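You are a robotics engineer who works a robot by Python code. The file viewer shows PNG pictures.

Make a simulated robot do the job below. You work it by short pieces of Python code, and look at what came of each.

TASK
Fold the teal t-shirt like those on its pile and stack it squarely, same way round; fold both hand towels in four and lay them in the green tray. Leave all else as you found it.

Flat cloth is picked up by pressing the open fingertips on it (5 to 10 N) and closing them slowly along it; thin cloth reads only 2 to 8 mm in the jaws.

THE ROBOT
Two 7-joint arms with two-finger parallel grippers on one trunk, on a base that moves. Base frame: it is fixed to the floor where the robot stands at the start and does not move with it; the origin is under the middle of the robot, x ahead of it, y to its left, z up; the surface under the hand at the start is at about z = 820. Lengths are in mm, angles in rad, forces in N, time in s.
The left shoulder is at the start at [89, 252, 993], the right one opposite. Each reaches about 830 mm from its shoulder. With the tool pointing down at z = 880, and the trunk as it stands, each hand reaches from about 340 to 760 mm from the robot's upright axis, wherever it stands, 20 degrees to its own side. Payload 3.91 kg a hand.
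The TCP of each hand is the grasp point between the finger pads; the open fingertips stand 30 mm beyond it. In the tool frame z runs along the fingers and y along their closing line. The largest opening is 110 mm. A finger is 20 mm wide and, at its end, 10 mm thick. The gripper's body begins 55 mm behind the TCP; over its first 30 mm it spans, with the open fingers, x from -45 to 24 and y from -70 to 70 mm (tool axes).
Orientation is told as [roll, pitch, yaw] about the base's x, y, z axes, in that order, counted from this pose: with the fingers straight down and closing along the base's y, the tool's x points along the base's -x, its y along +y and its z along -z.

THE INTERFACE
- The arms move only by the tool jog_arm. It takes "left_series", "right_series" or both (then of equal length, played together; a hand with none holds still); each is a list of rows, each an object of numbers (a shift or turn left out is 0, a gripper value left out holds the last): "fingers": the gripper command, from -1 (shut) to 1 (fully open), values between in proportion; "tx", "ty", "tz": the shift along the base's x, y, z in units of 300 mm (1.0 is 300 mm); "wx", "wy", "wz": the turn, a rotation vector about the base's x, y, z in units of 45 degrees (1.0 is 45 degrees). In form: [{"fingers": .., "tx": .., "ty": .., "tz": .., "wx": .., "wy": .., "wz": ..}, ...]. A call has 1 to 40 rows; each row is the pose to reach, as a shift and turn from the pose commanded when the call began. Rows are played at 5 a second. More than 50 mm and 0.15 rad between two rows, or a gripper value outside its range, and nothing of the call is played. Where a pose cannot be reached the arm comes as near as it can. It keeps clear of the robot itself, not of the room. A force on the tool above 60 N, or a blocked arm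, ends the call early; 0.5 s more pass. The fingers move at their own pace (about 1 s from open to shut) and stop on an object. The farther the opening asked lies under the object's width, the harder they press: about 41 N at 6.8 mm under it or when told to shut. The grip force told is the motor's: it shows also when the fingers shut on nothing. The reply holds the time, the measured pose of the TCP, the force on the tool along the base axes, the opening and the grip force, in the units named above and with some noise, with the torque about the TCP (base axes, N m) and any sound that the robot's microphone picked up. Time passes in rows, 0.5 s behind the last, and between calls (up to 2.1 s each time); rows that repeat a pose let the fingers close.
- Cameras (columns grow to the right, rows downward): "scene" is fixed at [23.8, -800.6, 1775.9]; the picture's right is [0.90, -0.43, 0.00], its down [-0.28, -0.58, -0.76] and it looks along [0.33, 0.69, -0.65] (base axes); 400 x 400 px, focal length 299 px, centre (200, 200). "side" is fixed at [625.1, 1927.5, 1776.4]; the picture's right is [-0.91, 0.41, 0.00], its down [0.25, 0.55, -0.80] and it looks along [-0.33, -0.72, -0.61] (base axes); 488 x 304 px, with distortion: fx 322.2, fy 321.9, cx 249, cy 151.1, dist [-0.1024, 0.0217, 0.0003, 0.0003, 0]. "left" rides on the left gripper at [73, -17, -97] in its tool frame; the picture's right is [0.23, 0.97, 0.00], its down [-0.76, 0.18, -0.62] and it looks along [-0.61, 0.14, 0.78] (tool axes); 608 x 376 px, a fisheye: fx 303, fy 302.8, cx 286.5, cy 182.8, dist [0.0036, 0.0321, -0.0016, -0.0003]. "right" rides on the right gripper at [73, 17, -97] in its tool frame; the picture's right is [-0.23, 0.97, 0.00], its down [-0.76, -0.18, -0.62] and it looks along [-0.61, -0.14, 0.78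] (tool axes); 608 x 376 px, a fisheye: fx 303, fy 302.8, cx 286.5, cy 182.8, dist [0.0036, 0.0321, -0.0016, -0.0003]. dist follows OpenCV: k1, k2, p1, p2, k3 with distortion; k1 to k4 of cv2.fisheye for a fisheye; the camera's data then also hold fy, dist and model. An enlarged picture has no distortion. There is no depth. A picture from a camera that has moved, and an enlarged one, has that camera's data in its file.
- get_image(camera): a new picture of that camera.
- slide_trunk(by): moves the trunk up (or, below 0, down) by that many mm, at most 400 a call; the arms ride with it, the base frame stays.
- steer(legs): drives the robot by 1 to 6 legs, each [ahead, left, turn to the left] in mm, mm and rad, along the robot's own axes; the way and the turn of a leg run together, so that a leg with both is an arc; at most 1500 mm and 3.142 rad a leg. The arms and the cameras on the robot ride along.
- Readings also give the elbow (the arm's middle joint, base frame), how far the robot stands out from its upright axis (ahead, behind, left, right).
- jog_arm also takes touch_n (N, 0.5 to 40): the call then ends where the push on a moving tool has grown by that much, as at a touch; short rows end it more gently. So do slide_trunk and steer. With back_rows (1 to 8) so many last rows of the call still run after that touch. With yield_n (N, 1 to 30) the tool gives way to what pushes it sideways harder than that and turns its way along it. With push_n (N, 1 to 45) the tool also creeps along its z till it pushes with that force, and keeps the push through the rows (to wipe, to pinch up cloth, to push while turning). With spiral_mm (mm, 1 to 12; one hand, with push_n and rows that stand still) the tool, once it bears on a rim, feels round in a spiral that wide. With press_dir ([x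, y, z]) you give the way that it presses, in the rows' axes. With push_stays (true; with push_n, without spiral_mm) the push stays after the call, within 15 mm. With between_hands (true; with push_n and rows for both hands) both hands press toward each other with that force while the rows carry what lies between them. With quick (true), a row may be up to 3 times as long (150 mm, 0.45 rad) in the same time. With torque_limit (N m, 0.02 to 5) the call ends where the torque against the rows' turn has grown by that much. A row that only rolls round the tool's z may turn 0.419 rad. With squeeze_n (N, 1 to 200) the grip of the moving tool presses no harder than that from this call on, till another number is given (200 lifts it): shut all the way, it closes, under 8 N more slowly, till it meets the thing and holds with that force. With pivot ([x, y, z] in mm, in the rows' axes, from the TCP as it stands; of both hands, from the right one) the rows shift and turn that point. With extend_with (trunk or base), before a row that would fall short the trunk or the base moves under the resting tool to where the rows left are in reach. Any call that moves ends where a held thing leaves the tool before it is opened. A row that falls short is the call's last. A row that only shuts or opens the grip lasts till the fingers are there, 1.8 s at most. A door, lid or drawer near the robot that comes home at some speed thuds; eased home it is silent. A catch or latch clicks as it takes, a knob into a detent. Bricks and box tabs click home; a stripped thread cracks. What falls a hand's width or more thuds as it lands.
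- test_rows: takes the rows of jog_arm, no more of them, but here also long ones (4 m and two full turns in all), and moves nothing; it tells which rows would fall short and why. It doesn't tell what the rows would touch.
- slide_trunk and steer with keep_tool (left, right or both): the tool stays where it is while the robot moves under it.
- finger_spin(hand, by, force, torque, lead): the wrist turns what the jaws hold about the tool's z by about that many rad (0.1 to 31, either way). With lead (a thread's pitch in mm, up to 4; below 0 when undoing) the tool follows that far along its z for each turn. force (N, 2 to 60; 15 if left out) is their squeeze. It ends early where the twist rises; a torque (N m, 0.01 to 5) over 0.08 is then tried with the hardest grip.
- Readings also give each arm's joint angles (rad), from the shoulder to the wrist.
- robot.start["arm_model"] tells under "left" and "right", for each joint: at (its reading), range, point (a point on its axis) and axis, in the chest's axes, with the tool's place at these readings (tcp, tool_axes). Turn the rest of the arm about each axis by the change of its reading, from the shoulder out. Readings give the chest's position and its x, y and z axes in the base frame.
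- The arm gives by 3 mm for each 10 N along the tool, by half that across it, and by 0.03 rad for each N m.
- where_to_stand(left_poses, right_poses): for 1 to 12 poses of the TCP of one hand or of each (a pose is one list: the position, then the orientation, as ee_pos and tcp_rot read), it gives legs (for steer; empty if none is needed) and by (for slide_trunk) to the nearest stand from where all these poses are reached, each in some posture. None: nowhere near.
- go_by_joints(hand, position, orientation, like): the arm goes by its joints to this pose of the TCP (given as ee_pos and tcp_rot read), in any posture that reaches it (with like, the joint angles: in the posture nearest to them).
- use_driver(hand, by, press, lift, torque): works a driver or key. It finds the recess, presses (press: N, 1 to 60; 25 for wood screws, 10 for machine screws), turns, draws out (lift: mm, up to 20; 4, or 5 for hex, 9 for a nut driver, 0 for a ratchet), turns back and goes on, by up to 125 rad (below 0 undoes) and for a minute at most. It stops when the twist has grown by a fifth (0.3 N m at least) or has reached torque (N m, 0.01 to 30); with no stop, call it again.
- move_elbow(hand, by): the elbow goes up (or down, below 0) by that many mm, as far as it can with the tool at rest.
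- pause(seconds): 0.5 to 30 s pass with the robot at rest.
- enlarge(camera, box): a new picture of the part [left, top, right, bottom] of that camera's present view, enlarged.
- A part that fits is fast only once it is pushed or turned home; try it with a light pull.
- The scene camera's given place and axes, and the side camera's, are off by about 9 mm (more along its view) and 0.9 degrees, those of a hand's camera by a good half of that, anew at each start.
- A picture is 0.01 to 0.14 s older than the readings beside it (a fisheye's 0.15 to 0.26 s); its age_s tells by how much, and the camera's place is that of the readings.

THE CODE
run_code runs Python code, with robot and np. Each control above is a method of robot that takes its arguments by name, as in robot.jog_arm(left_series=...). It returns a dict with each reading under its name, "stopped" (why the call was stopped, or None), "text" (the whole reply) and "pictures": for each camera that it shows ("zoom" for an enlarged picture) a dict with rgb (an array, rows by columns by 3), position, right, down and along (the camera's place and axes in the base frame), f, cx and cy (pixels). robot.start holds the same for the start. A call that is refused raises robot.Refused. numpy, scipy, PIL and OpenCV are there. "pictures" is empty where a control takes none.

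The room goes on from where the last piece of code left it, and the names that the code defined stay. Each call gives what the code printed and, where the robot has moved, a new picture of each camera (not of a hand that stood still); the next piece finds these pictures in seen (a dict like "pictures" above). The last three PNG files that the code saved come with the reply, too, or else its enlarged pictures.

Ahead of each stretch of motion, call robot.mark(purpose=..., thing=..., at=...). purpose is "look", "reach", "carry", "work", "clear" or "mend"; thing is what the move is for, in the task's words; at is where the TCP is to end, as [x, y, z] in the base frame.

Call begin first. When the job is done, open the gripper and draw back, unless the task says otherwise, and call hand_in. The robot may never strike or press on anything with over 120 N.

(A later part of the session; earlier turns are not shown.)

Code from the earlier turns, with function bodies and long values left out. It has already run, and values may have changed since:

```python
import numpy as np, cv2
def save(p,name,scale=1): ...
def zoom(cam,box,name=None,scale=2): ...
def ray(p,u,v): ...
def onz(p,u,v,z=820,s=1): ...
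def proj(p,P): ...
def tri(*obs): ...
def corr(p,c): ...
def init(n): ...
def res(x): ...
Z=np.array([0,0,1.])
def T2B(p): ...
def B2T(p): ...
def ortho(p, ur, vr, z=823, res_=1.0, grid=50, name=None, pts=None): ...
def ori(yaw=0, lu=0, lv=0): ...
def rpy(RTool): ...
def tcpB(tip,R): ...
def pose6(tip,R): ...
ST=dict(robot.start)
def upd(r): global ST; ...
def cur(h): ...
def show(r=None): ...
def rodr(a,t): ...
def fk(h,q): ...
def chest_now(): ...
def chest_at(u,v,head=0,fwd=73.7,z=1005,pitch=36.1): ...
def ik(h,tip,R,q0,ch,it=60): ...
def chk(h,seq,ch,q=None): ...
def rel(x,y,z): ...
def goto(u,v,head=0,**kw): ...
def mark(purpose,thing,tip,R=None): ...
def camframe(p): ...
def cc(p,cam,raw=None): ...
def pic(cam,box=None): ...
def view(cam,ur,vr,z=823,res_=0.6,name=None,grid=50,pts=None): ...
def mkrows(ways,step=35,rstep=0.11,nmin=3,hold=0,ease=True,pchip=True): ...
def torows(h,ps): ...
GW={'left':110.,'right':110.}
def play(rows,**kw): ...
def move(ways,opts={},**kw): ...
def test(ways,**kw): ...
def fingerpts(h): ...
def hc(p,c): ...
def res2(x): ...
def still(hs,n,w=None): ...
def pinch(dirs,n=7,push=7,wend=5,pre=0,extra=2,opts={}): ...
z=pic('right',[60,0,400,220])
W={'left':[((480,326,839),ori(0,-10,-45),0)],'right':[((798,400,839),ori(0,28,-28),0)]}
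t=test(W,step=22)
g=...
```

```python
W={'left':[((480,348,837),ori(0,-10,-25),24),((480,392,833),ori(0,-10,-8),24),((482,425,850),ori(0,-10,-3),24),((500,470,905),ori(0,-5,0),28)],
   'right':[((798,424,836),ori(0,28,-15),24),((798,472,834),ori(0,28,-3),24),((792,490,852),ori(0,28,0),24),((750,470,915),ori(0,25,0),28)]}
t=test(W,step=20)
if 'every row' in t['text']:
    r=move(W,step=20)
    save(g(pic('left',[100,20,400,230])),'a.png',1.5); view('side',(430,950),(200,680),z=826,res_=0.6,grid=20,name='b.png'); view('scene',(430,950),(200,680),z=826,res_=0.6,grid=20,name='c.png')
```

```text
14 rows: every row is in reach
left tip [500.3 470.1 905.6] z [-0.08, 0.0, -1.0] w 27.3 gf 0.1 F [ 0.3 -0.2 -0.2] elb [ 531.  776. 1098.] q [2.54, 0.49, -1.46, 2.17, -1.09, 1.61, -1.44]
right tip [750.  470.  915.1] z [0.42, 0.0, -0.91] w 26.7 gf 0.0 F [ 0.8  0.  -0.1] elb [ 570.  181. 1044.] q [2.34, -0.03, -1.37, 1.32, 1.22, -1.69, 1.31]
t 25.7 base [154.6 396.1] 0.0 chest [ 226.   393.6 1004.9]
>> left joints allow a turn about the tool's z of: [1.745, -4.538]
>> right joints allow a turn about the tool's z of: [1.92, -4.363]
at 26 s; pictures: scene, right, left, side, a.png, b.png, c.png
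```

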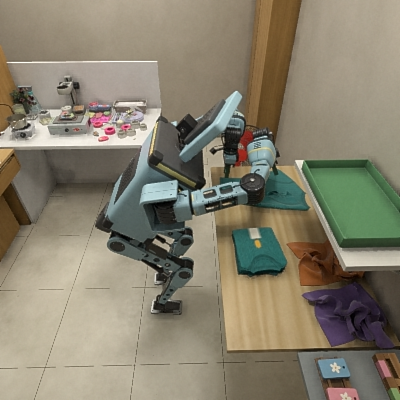

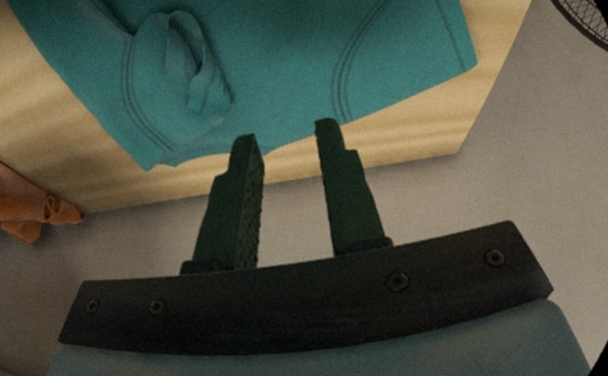

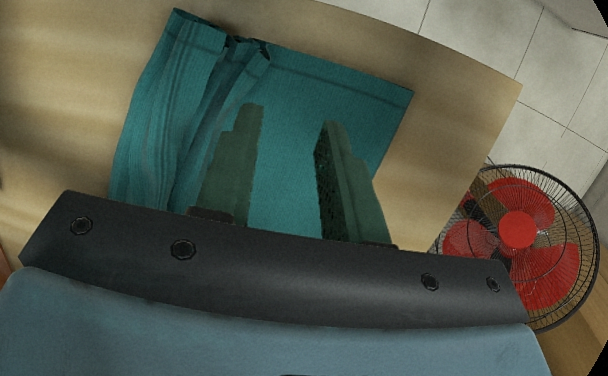

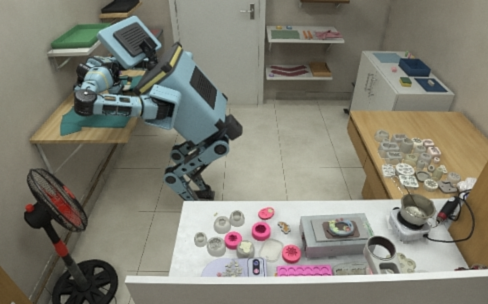

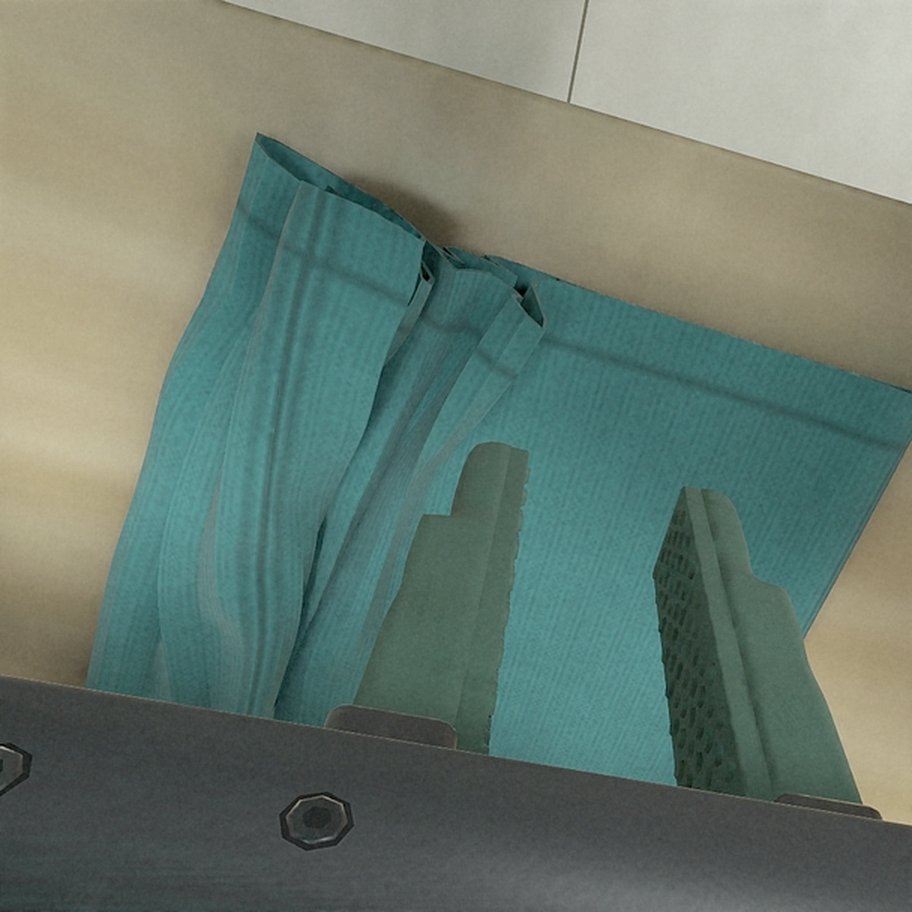

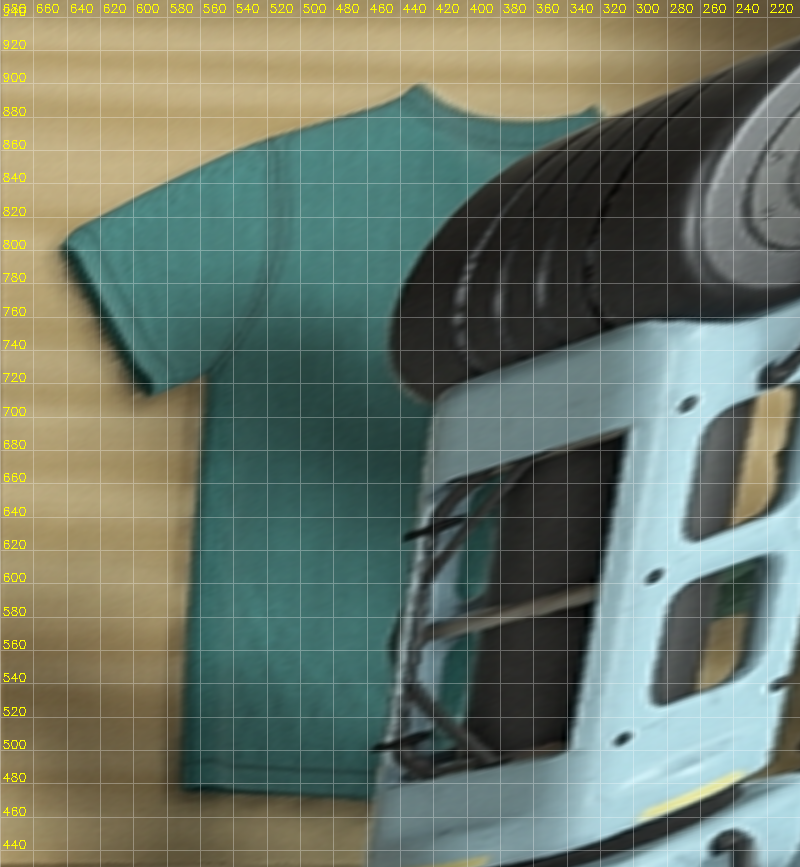

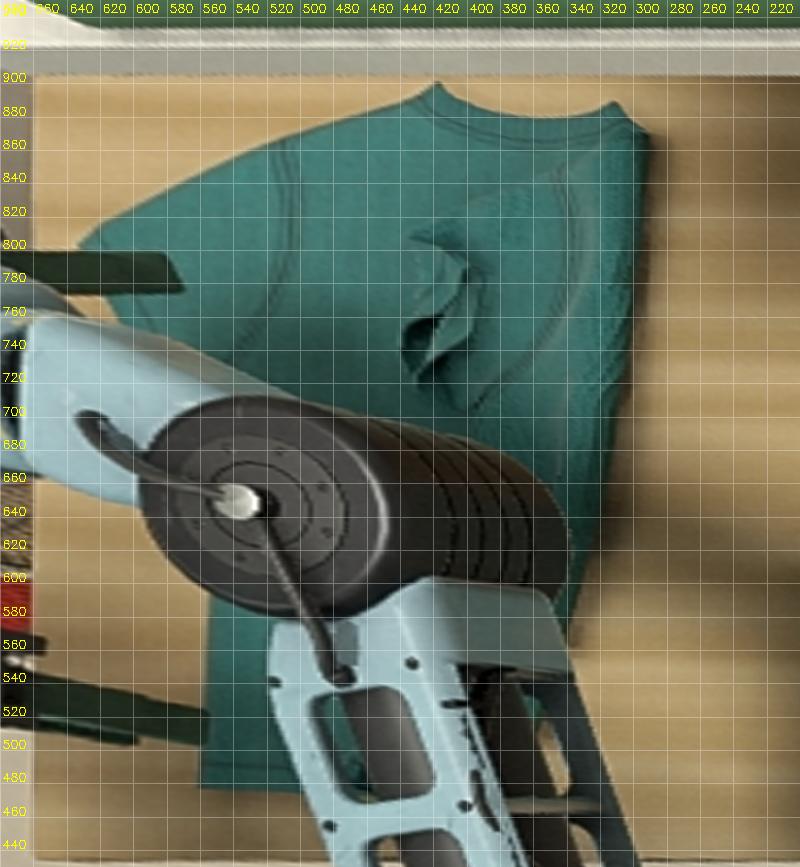

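```python
def gm(im,k=0.65): return (255*(im/255.)**k).astype(np.uint8)
save(gm(view('left',(430,700),(280,600),z=824,res_=0.3,grid=20)),'a.png')
save(g(pic('left',[150,0,300,110])),'b.png',2)
save(gm(view('right',(660,930),(260,660),z=824,res_=0.35,grid=20),0.8),'c.png')
```

```text
at 26 s; pictures: a.png, b.png, c.png
```

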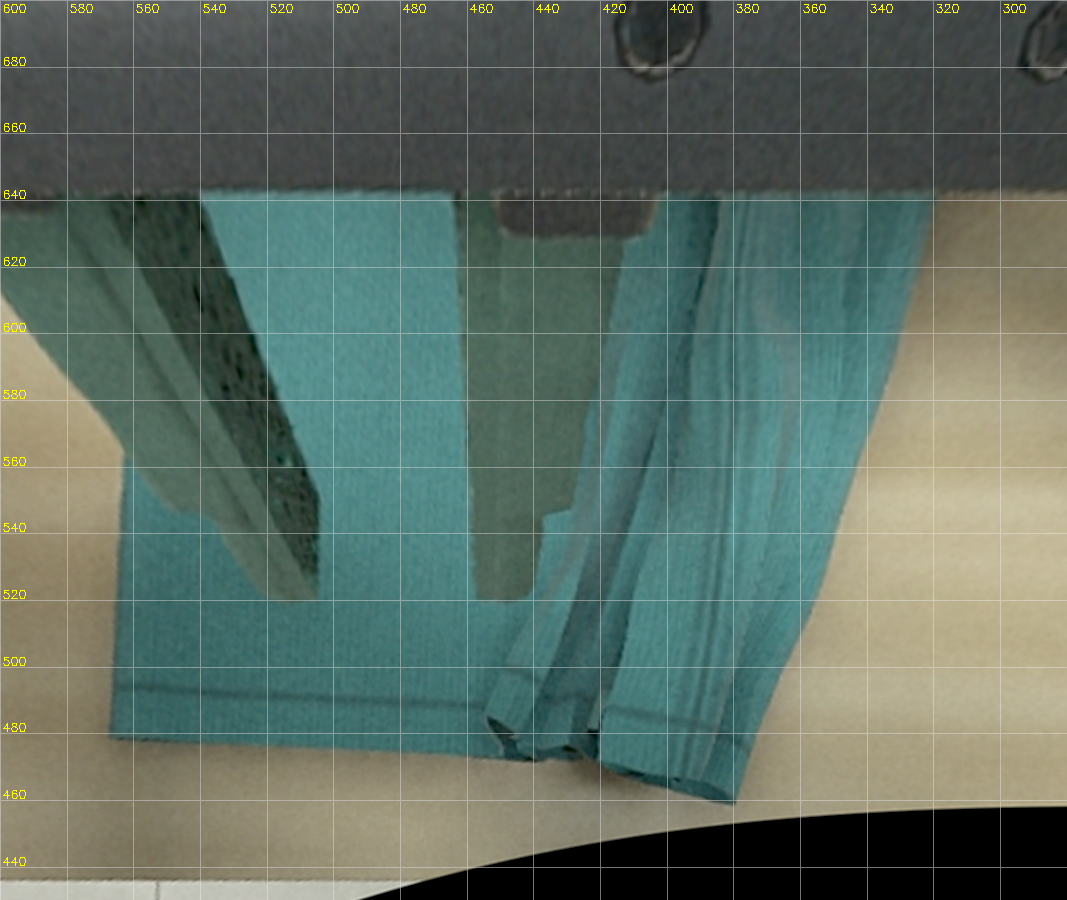

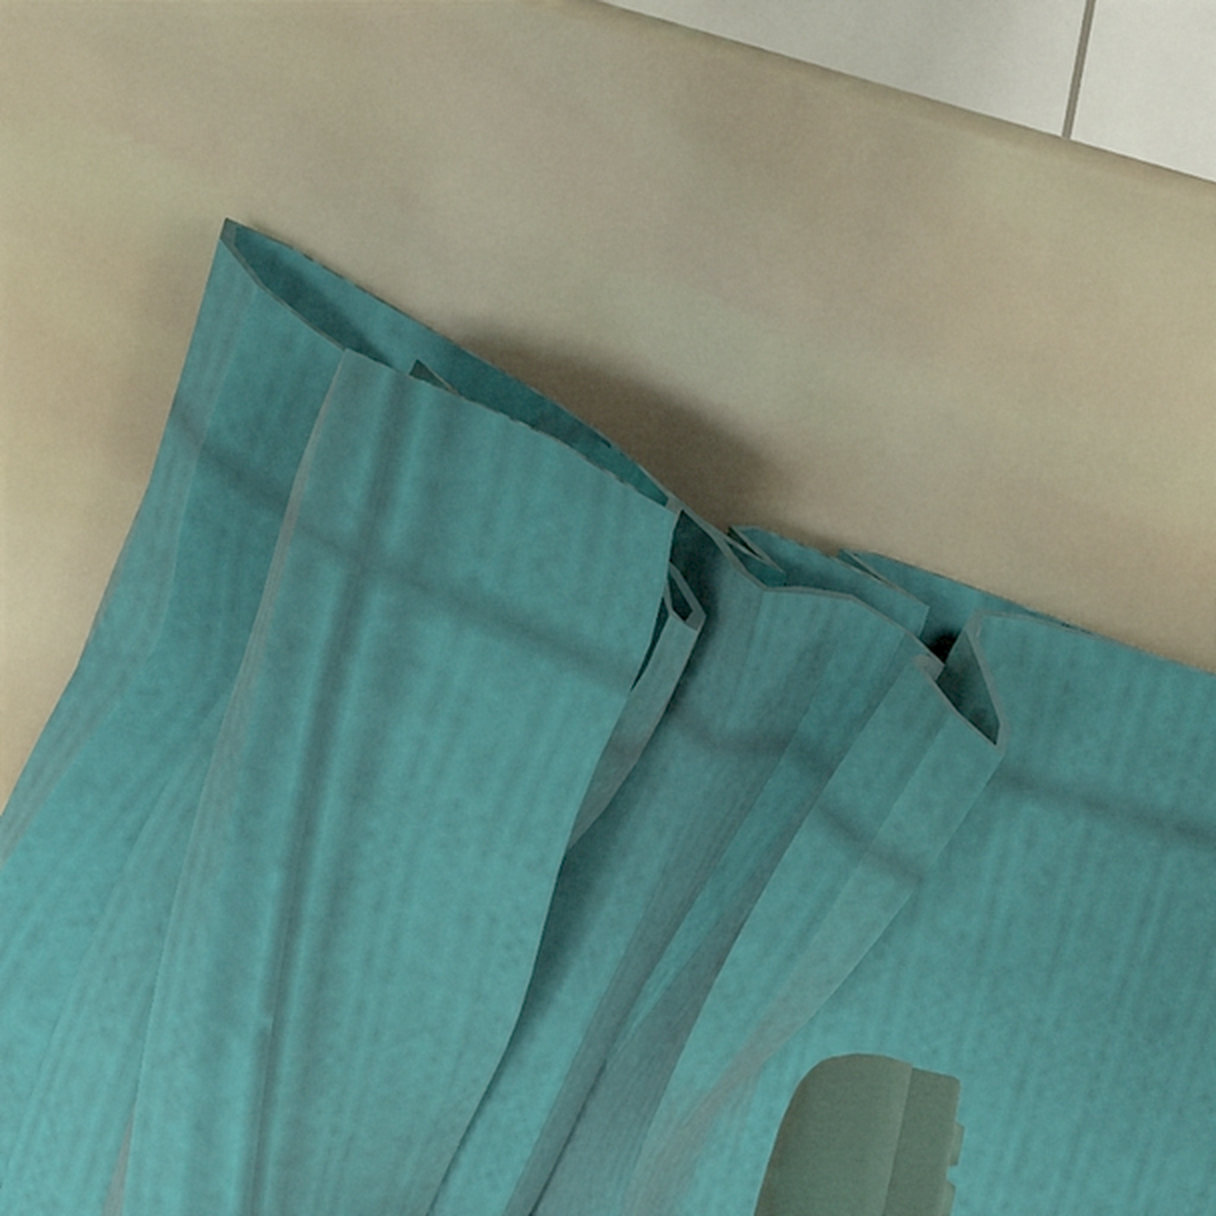

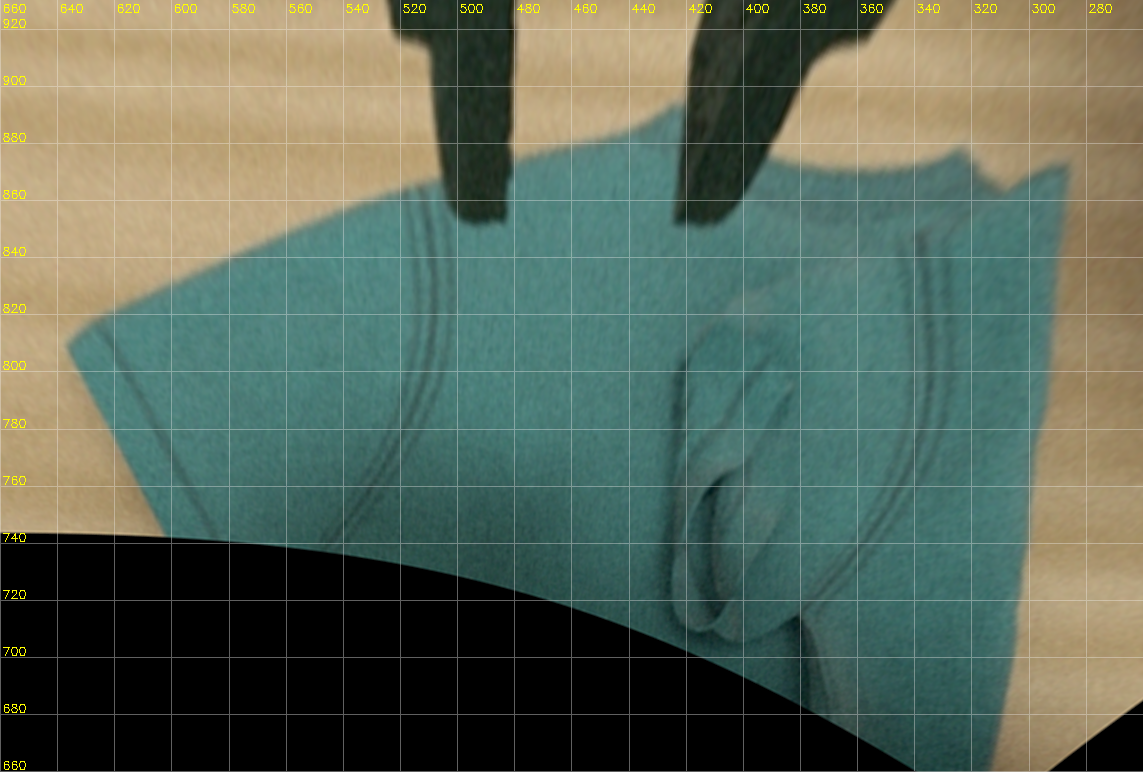

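```python
mark('mend','teal t-shirt (pleats at the hem)',(490,390,835),ori(0,-5))
W={'left':[((498,520,880),ori(0,-3,-12),10),((497,546,845),ori(0,0,-22),0),((497,548,830),ori(0,0,-22),0)],
   'right':[((680,410,920),ori(0,15,0),28),((545,378,905),ori(0,0,0),30),((492,380,872),ori(0,-6,0),30)]}
t=test(W,step=30)
if 'every row' in t['text']:
    Lview=pic('left',[150,0,300,110])
    r=move(W,step=30)
    Rview=pic('right',[200,20,400,200]); save(g(Rview),'a.png',2)
    Lview2=pic('left',[60,0,260,180]); save(g(Lview2),'b.png',2)
```

```text
12 rows: every row is in reach
left tip [496.3 548.2 829.2] z [-0.0, -0.37, -0.93] w 0.0 gf 27.7 F [-0.6 -0.3  0.1] elb [ 421.  928. 1003.] q [2.22, 1.1, -1.43, 2.5, -1.37, 1.28, -1.74]
right tip [491.7 379.1 872.2] z [-0.11, -0.0, -0.99] w 29.8 gf 0.1 F [-0.   0.1 -0.1] elb [ 564.   76. 1056.] q [2.38, 0.28, -1.42, 2.08, 1.92, -1.63, 1.83]
t 28.5 base [154.6 396.1] 0.0 chest [ 225.7  393.8 1006.2]
>> left joints allow a turn about the tool's z of: [1.222, -4.712]
>> right joints allow a turn about the tool's z of: [1.396, -4.887]
at 29 s; pictures: scene, right, left, side, a.png, b.png
```

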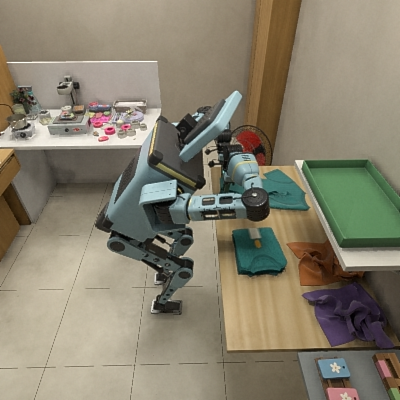

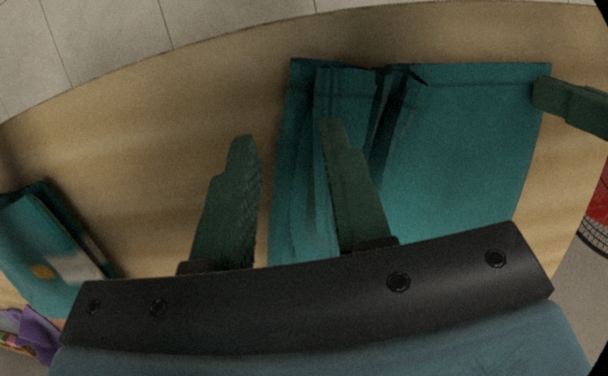

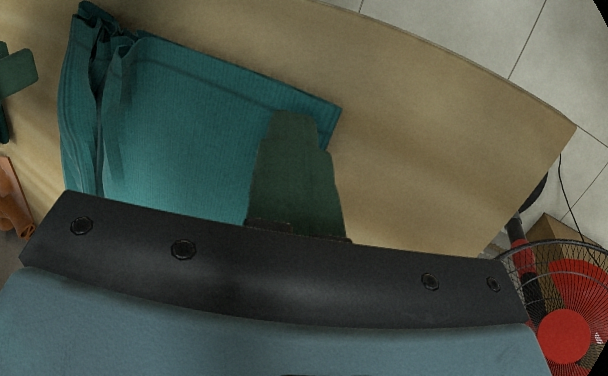

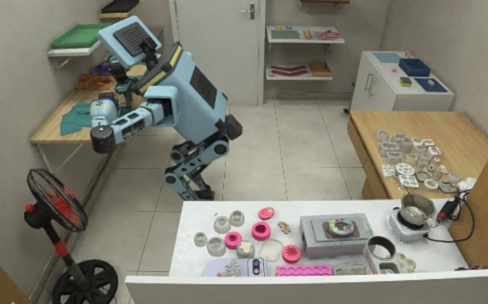

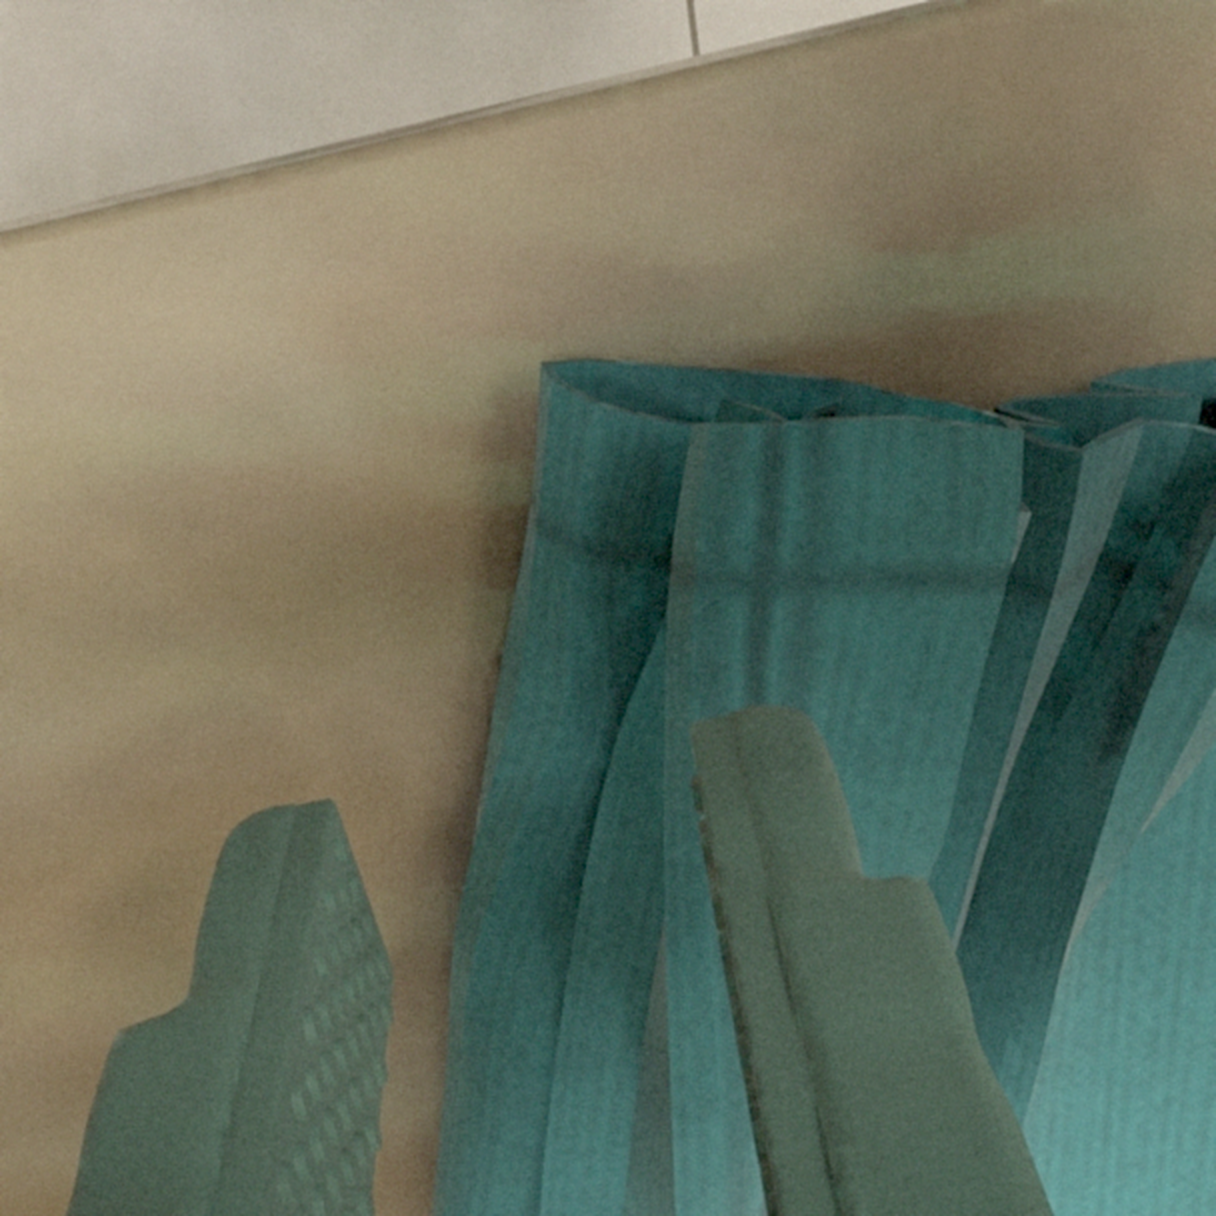

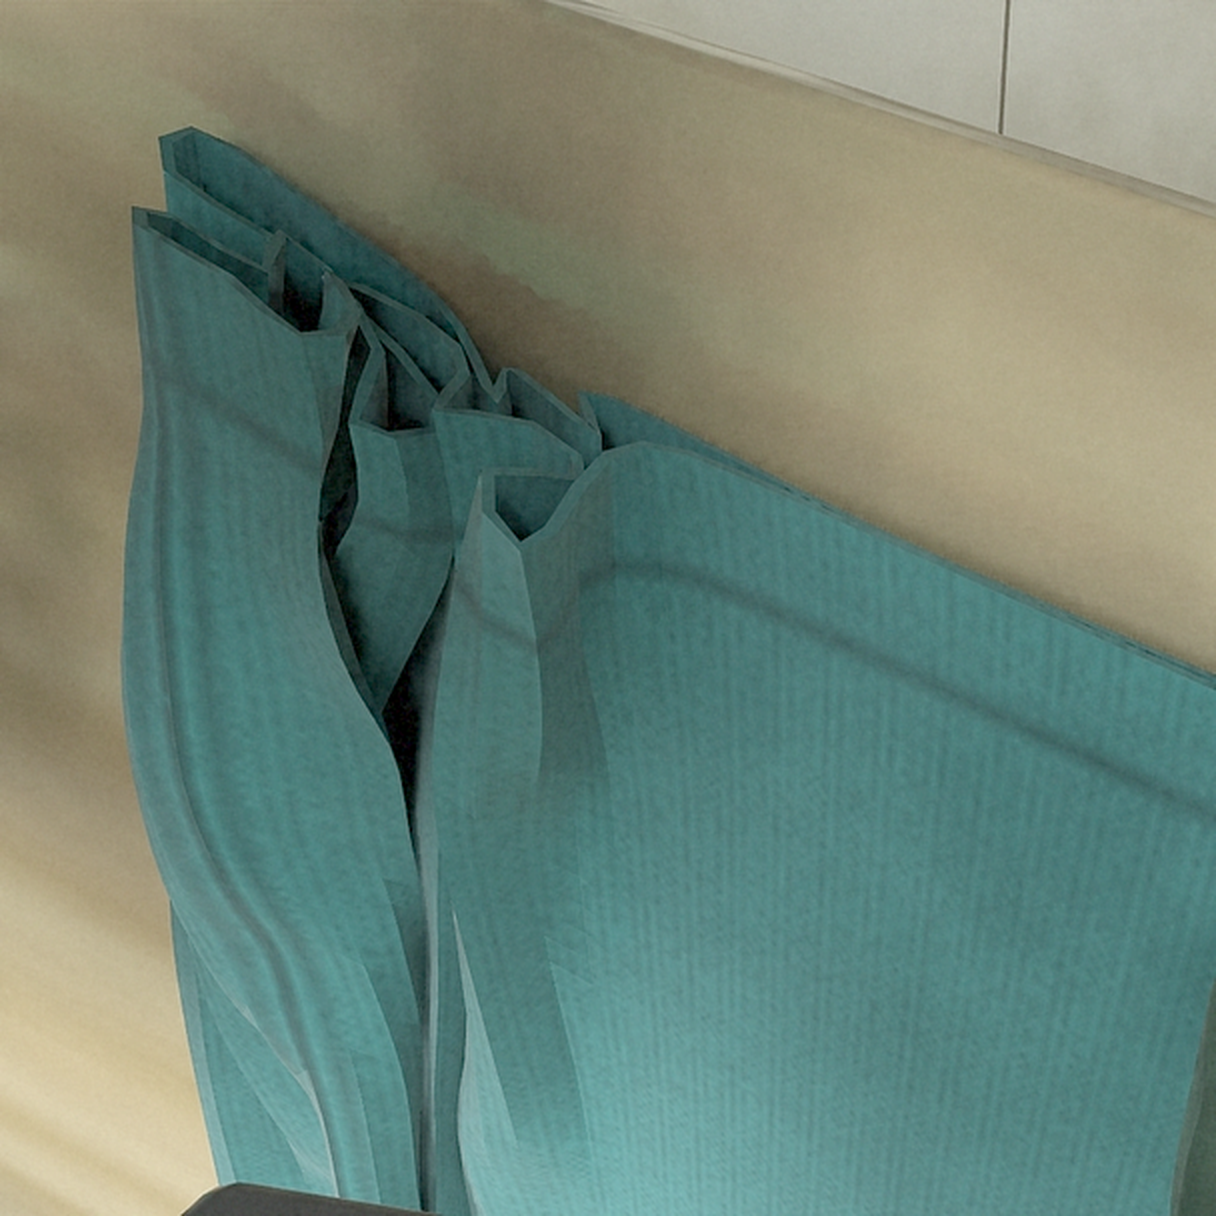

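```python
def triT(*obs):
    X,e=tri(*obs); return B2T(X),e
print('A',triT((Lview,228,218,2),(Rview,545,362,2),(Lview2,175,132,2)))
print('B',triT((Lview,345,350,2),(Rview,700,424,2),(Lview2,135,208,2)))
print('C',triT((Lview,682,511,2),(Rview,1022,428,2),(Lview2,300,332,2)))
print('D',triT((Lview,998,745,2),(Lview2,520,542,2)))
print('seam',triT((Lview,357,563,2),(Rview,765,578,2),(Lview2,160,385,2)))
print('E',triT((Lview,415,362,2),(Rview,722,402,2),(Lview2,277,232,2)))
save(gm(view('right',(440,660),(290,590),z=821,res_=0.3,grid=10)),'a.png')
```

```text
A (array([457.5, 385.1, 829.8]), [3.1, 2.7, 1.3])
B (array([463.1, 399.1, 845.1]), [2.8, 2.3, 1.0])
C (array([468.1, 427.6, 850.2]), [2.6, 2.1, 1.0])
D (array([480.6, 454.2, 848.9]), [0.1, 0.1])
seam (array([478.3, 402.4, 849.9]), [3.4, 2.9, 1.6])
E (array([464. , 401.8, 832.3]), [3.3, 2.6, 1.1])
at 29 s; pictures: a.png
```

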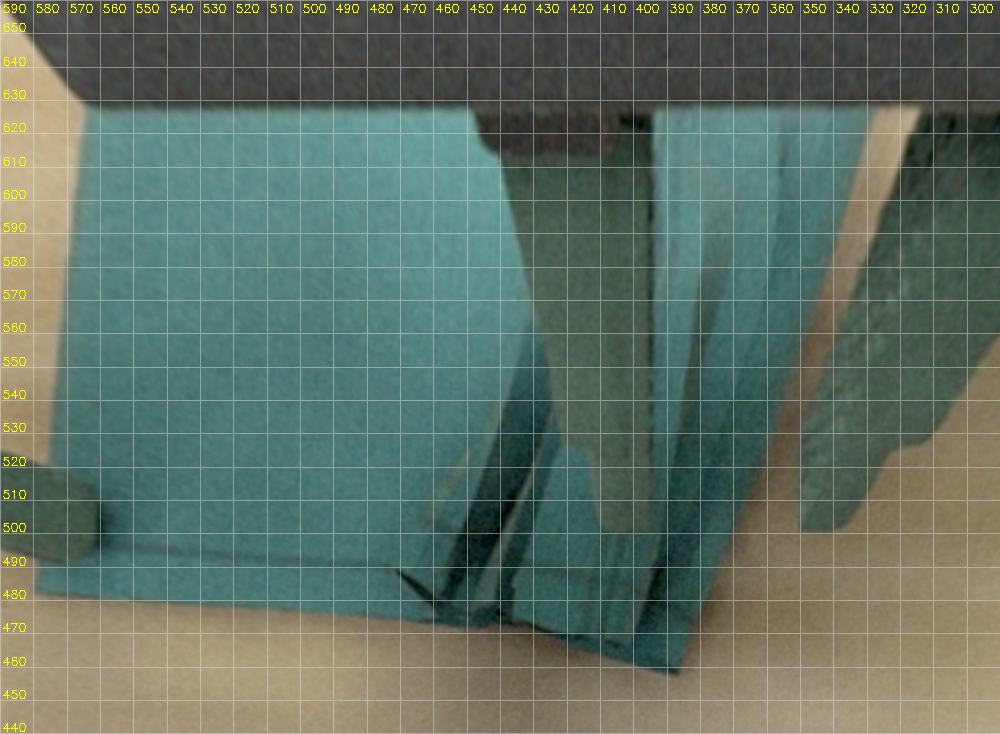

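```python
def oy(yaw,lu=0,lv=0): return rodr(Z,np.radians(yaw))@ori(0,lu,lv)
for (u,v,z) in((700,424,844),(675,575,847),(665,760,847),(545,362,829),(1022,428,849),(1003,590,849)): print(B2T(onz(Rview,u,v,z,2)))
r=play(still(('left',),4),push_n=5,press_dir=[0,0,-1])
Rg=oy(-10,-4,40)
W={'right':[((486,384,868),oy(-8,-4,30),28),((483,394,856),Rg,28),((484,405,843),Rg,28)]}
t=test(W,step=15)
if 'every row' in t['text']:
    r=move(W,step=15)
    save(g(pic('right',[200,20,400,200])),'a.png',2); save(g(pic('left',[30,0,200,150])),'b.png',1.5)
```

```text
[462.6 401.3 844. ]
[475.4 396.4 847. ]
[494.2 392.1 847. ]
[456.2 387.3 829. ]
[468.4 430.  849. ]
[483.1 427.3 849. ]
left tip [496.6 548.3 824.6] z [-0.0, -0.38, -0.93] w 0.0 gf 28.1 F [-0.8  0.4  5.7] elb [ 420.  928. 1000.] q [2.21, 1.1, -1.44, 2.51, -1.39, 1.27, -1.74]
right tip [491.8 379.1 872.3] z [-0.11, -0.0, -0.99] w 29.8 gf 0.0 F [-0.5 -0.2  0. ] elb [ 563.   76. 1056.] q [2.37, 0.28, -1.42, 2.08, 1.92, -1.63, 1.83]
t 29.7 base [154.6 396.1] 0.0 chest [ 225.5  393.8 1006.2]
>> left joints allow a turn about the tool's z of: [1.222, -4.712]
10 rows: every row is in reach
left tip [496.7 548.3 824.6] z [-0.0, -0.38, -0.93] w 0.0 gf 27.7 F [-0.7  0.   5.3] elb [ 420.  928. 1000.] q [2.21, 1.1, -1.44, 2.51, -1.39, 1.27, -1.74]
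right tip [484.2 405.1 842.4] z [0.04, 0.64, -0.77] w 29.8 gf 0.1 F [ 0.   0.  -0.1] elb [523. -36. 957.] q [2.05, 0.65, -1.35, 2.48, 1.37, -1.09, 2.02]
t 31.9 base [154.7 396. ] 0.0 chest [ 225.8  393.3 1005.2]
>> right joints allow a turn about the tool's z of: [1.047, -5.061]
at 32 s; pictures: scene, right, left, side, a.png, b.png
```

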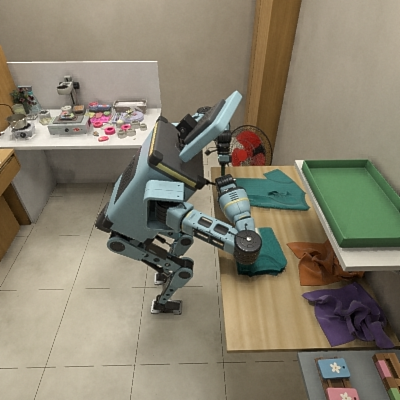

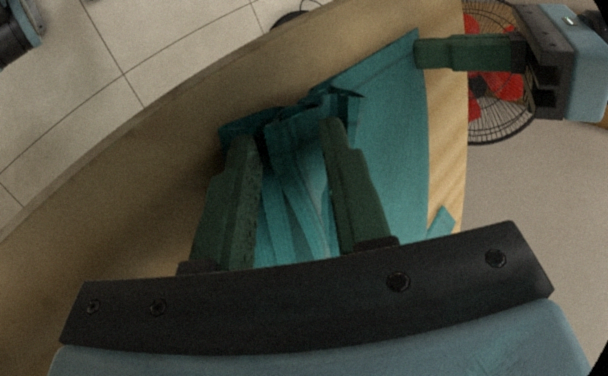

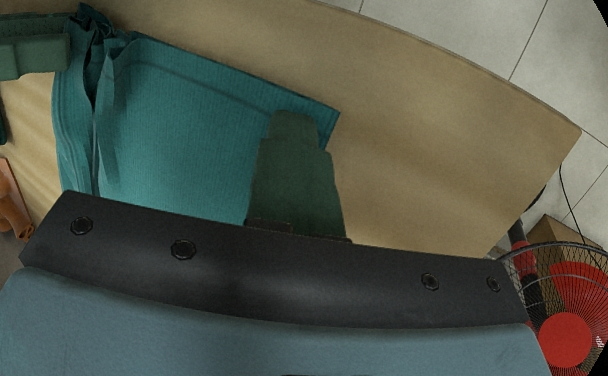

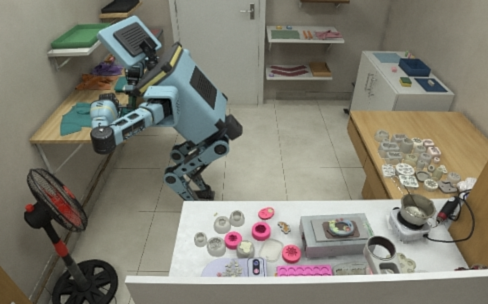

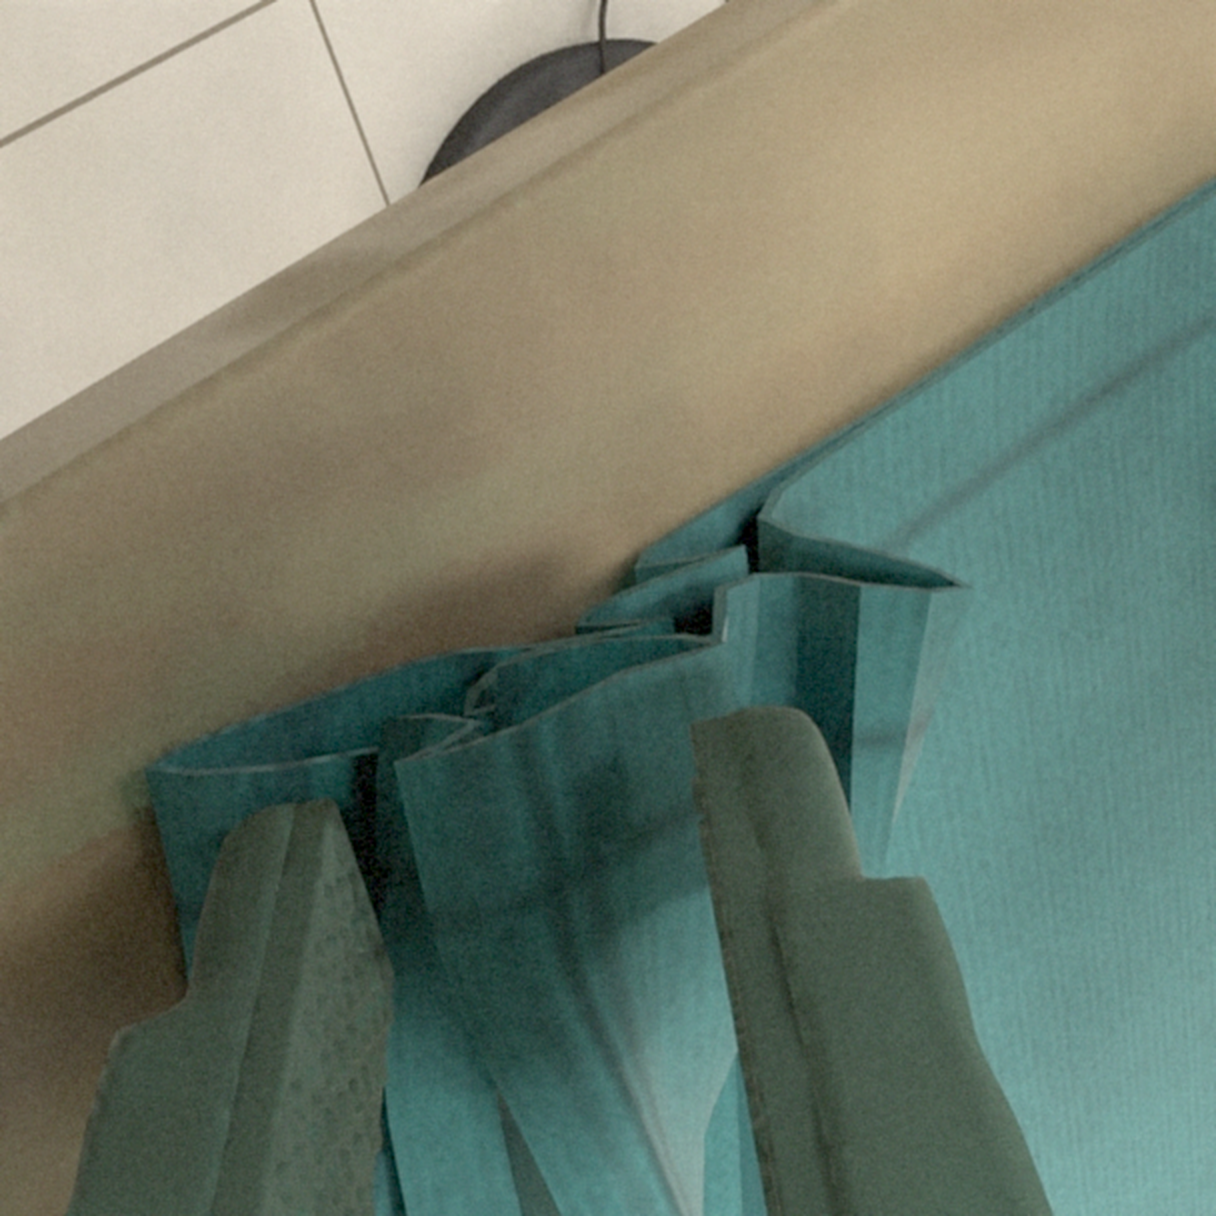

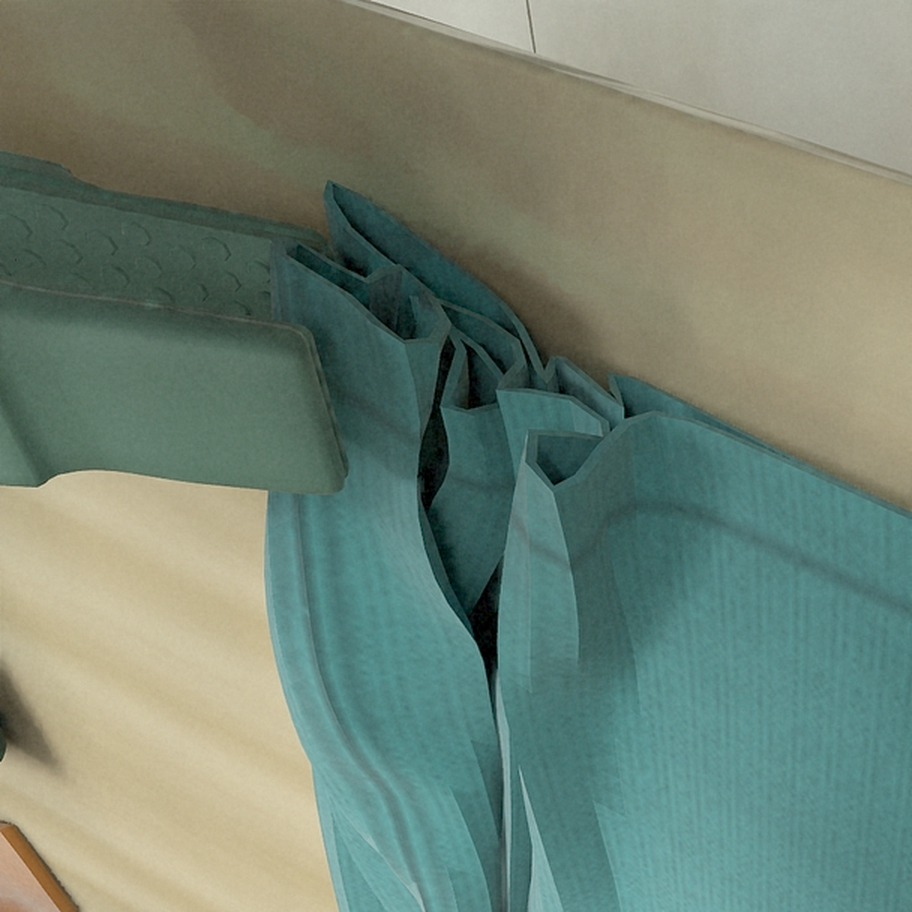

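```python
def closeshift(sh,n=5,extra=2,lead=1,opts={},wto=0):
    # sh: {hand: total shift in table frame}; the arm's rows lead the fingers by `lead` rows
    rows={}
    for h,d in sh.items():
        w0=GW[h]; d=T2B(d); L=[]
        for i in range(1,n+lead+extra+1):
            k=np.clip((i-lead)/n,0,1); w=w0+(wto-w0)*k; s=d*min(1,i/n)/300
            L.append(dict(fingers=float(w/55-1),tx=float(s[0]),ty=float(s[1]),tz=float(s[2])))
        rows[h+'_series']=L
    return play(rows,**opts)
t,R,w=cur('right')
r=closeshift({'right':R[:,1]*9+R[:,2]*2},n=4,extra=1)
save(g(pic('right',[200,20,400,200])),'a.png',1.5)
if ST['right_width']>0.8:
    W={'right':[((485,385,878),oy(-8,-4,42),0),((488,320,900),oy(-6,-4,45),0),((490,290,900),oy(-5,-4,48),0)]}
    r=move(W,step=22)
    save(g(pic('right',[200,0,500,220])),'b.png',1.5); save(g(pic('left',[0,0,300,220])),'c.png',1.5)
```

```text
left tip [496.7 548.3 824.6] z [-0.0, -0.38, -0.93] w 0.0 gf 28.4 F [-0.6 -0.3  5.2] elb [ 420.  928. 1000.] q [2.21, 1.1, -1.44, 2.51, -1.39, 1.27, -1.74]
right tip [485.6 412.9 847.3] z [0.04, 0.64, -0.77] w 2.5 gf 30.2 F [-0.  -0.4  0.2] elb [528. -27. 960.] q [2.06, 0.61, -1.34, 2.47, 1.37, -1.1, 2.03]
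t 33.9 base [154.7 396. ] 0.0 chest [ 225.8  393.4 1005.2]
>> right joints allow a turn about the tool's z of: [1.047, -5.236]
left tip [496.6 548.4 824.5] z [-0.0, -0.38, -0.93] w 0.0 gf 28.0 F [-0.8 -0.7  5.8] elb [419. 928. 999.] q [2.22, 1.1, -1.44, 2.51, -1.38, 1.27, -1.74]
right tip [488.8 329.7 900.2] z [0.0, 0.7, -0.71] w 2.5 gf 30.6 F [-0.5 -0.2 -0.1] elb [ 449. -120.  975.] q [2.06, 0.98, -1.14, 2.51, 1.8, -1.04, 1.62]
t 35.5 base [154.7 396. ] 0.0 chest [ 225.8  393.7 1004.3]
>> right hand out of reach, approached as far as the arm can: row 7 (row 7: joint 4 at its end (1 is at the shoulder); short by 20.0 mm and 0.035 rad)
>> right joints allow a turn about the tool's z of: [1.396, -4.538]
at 36 s; pictures: scene, right, side, a.png, b.png, c.png
```

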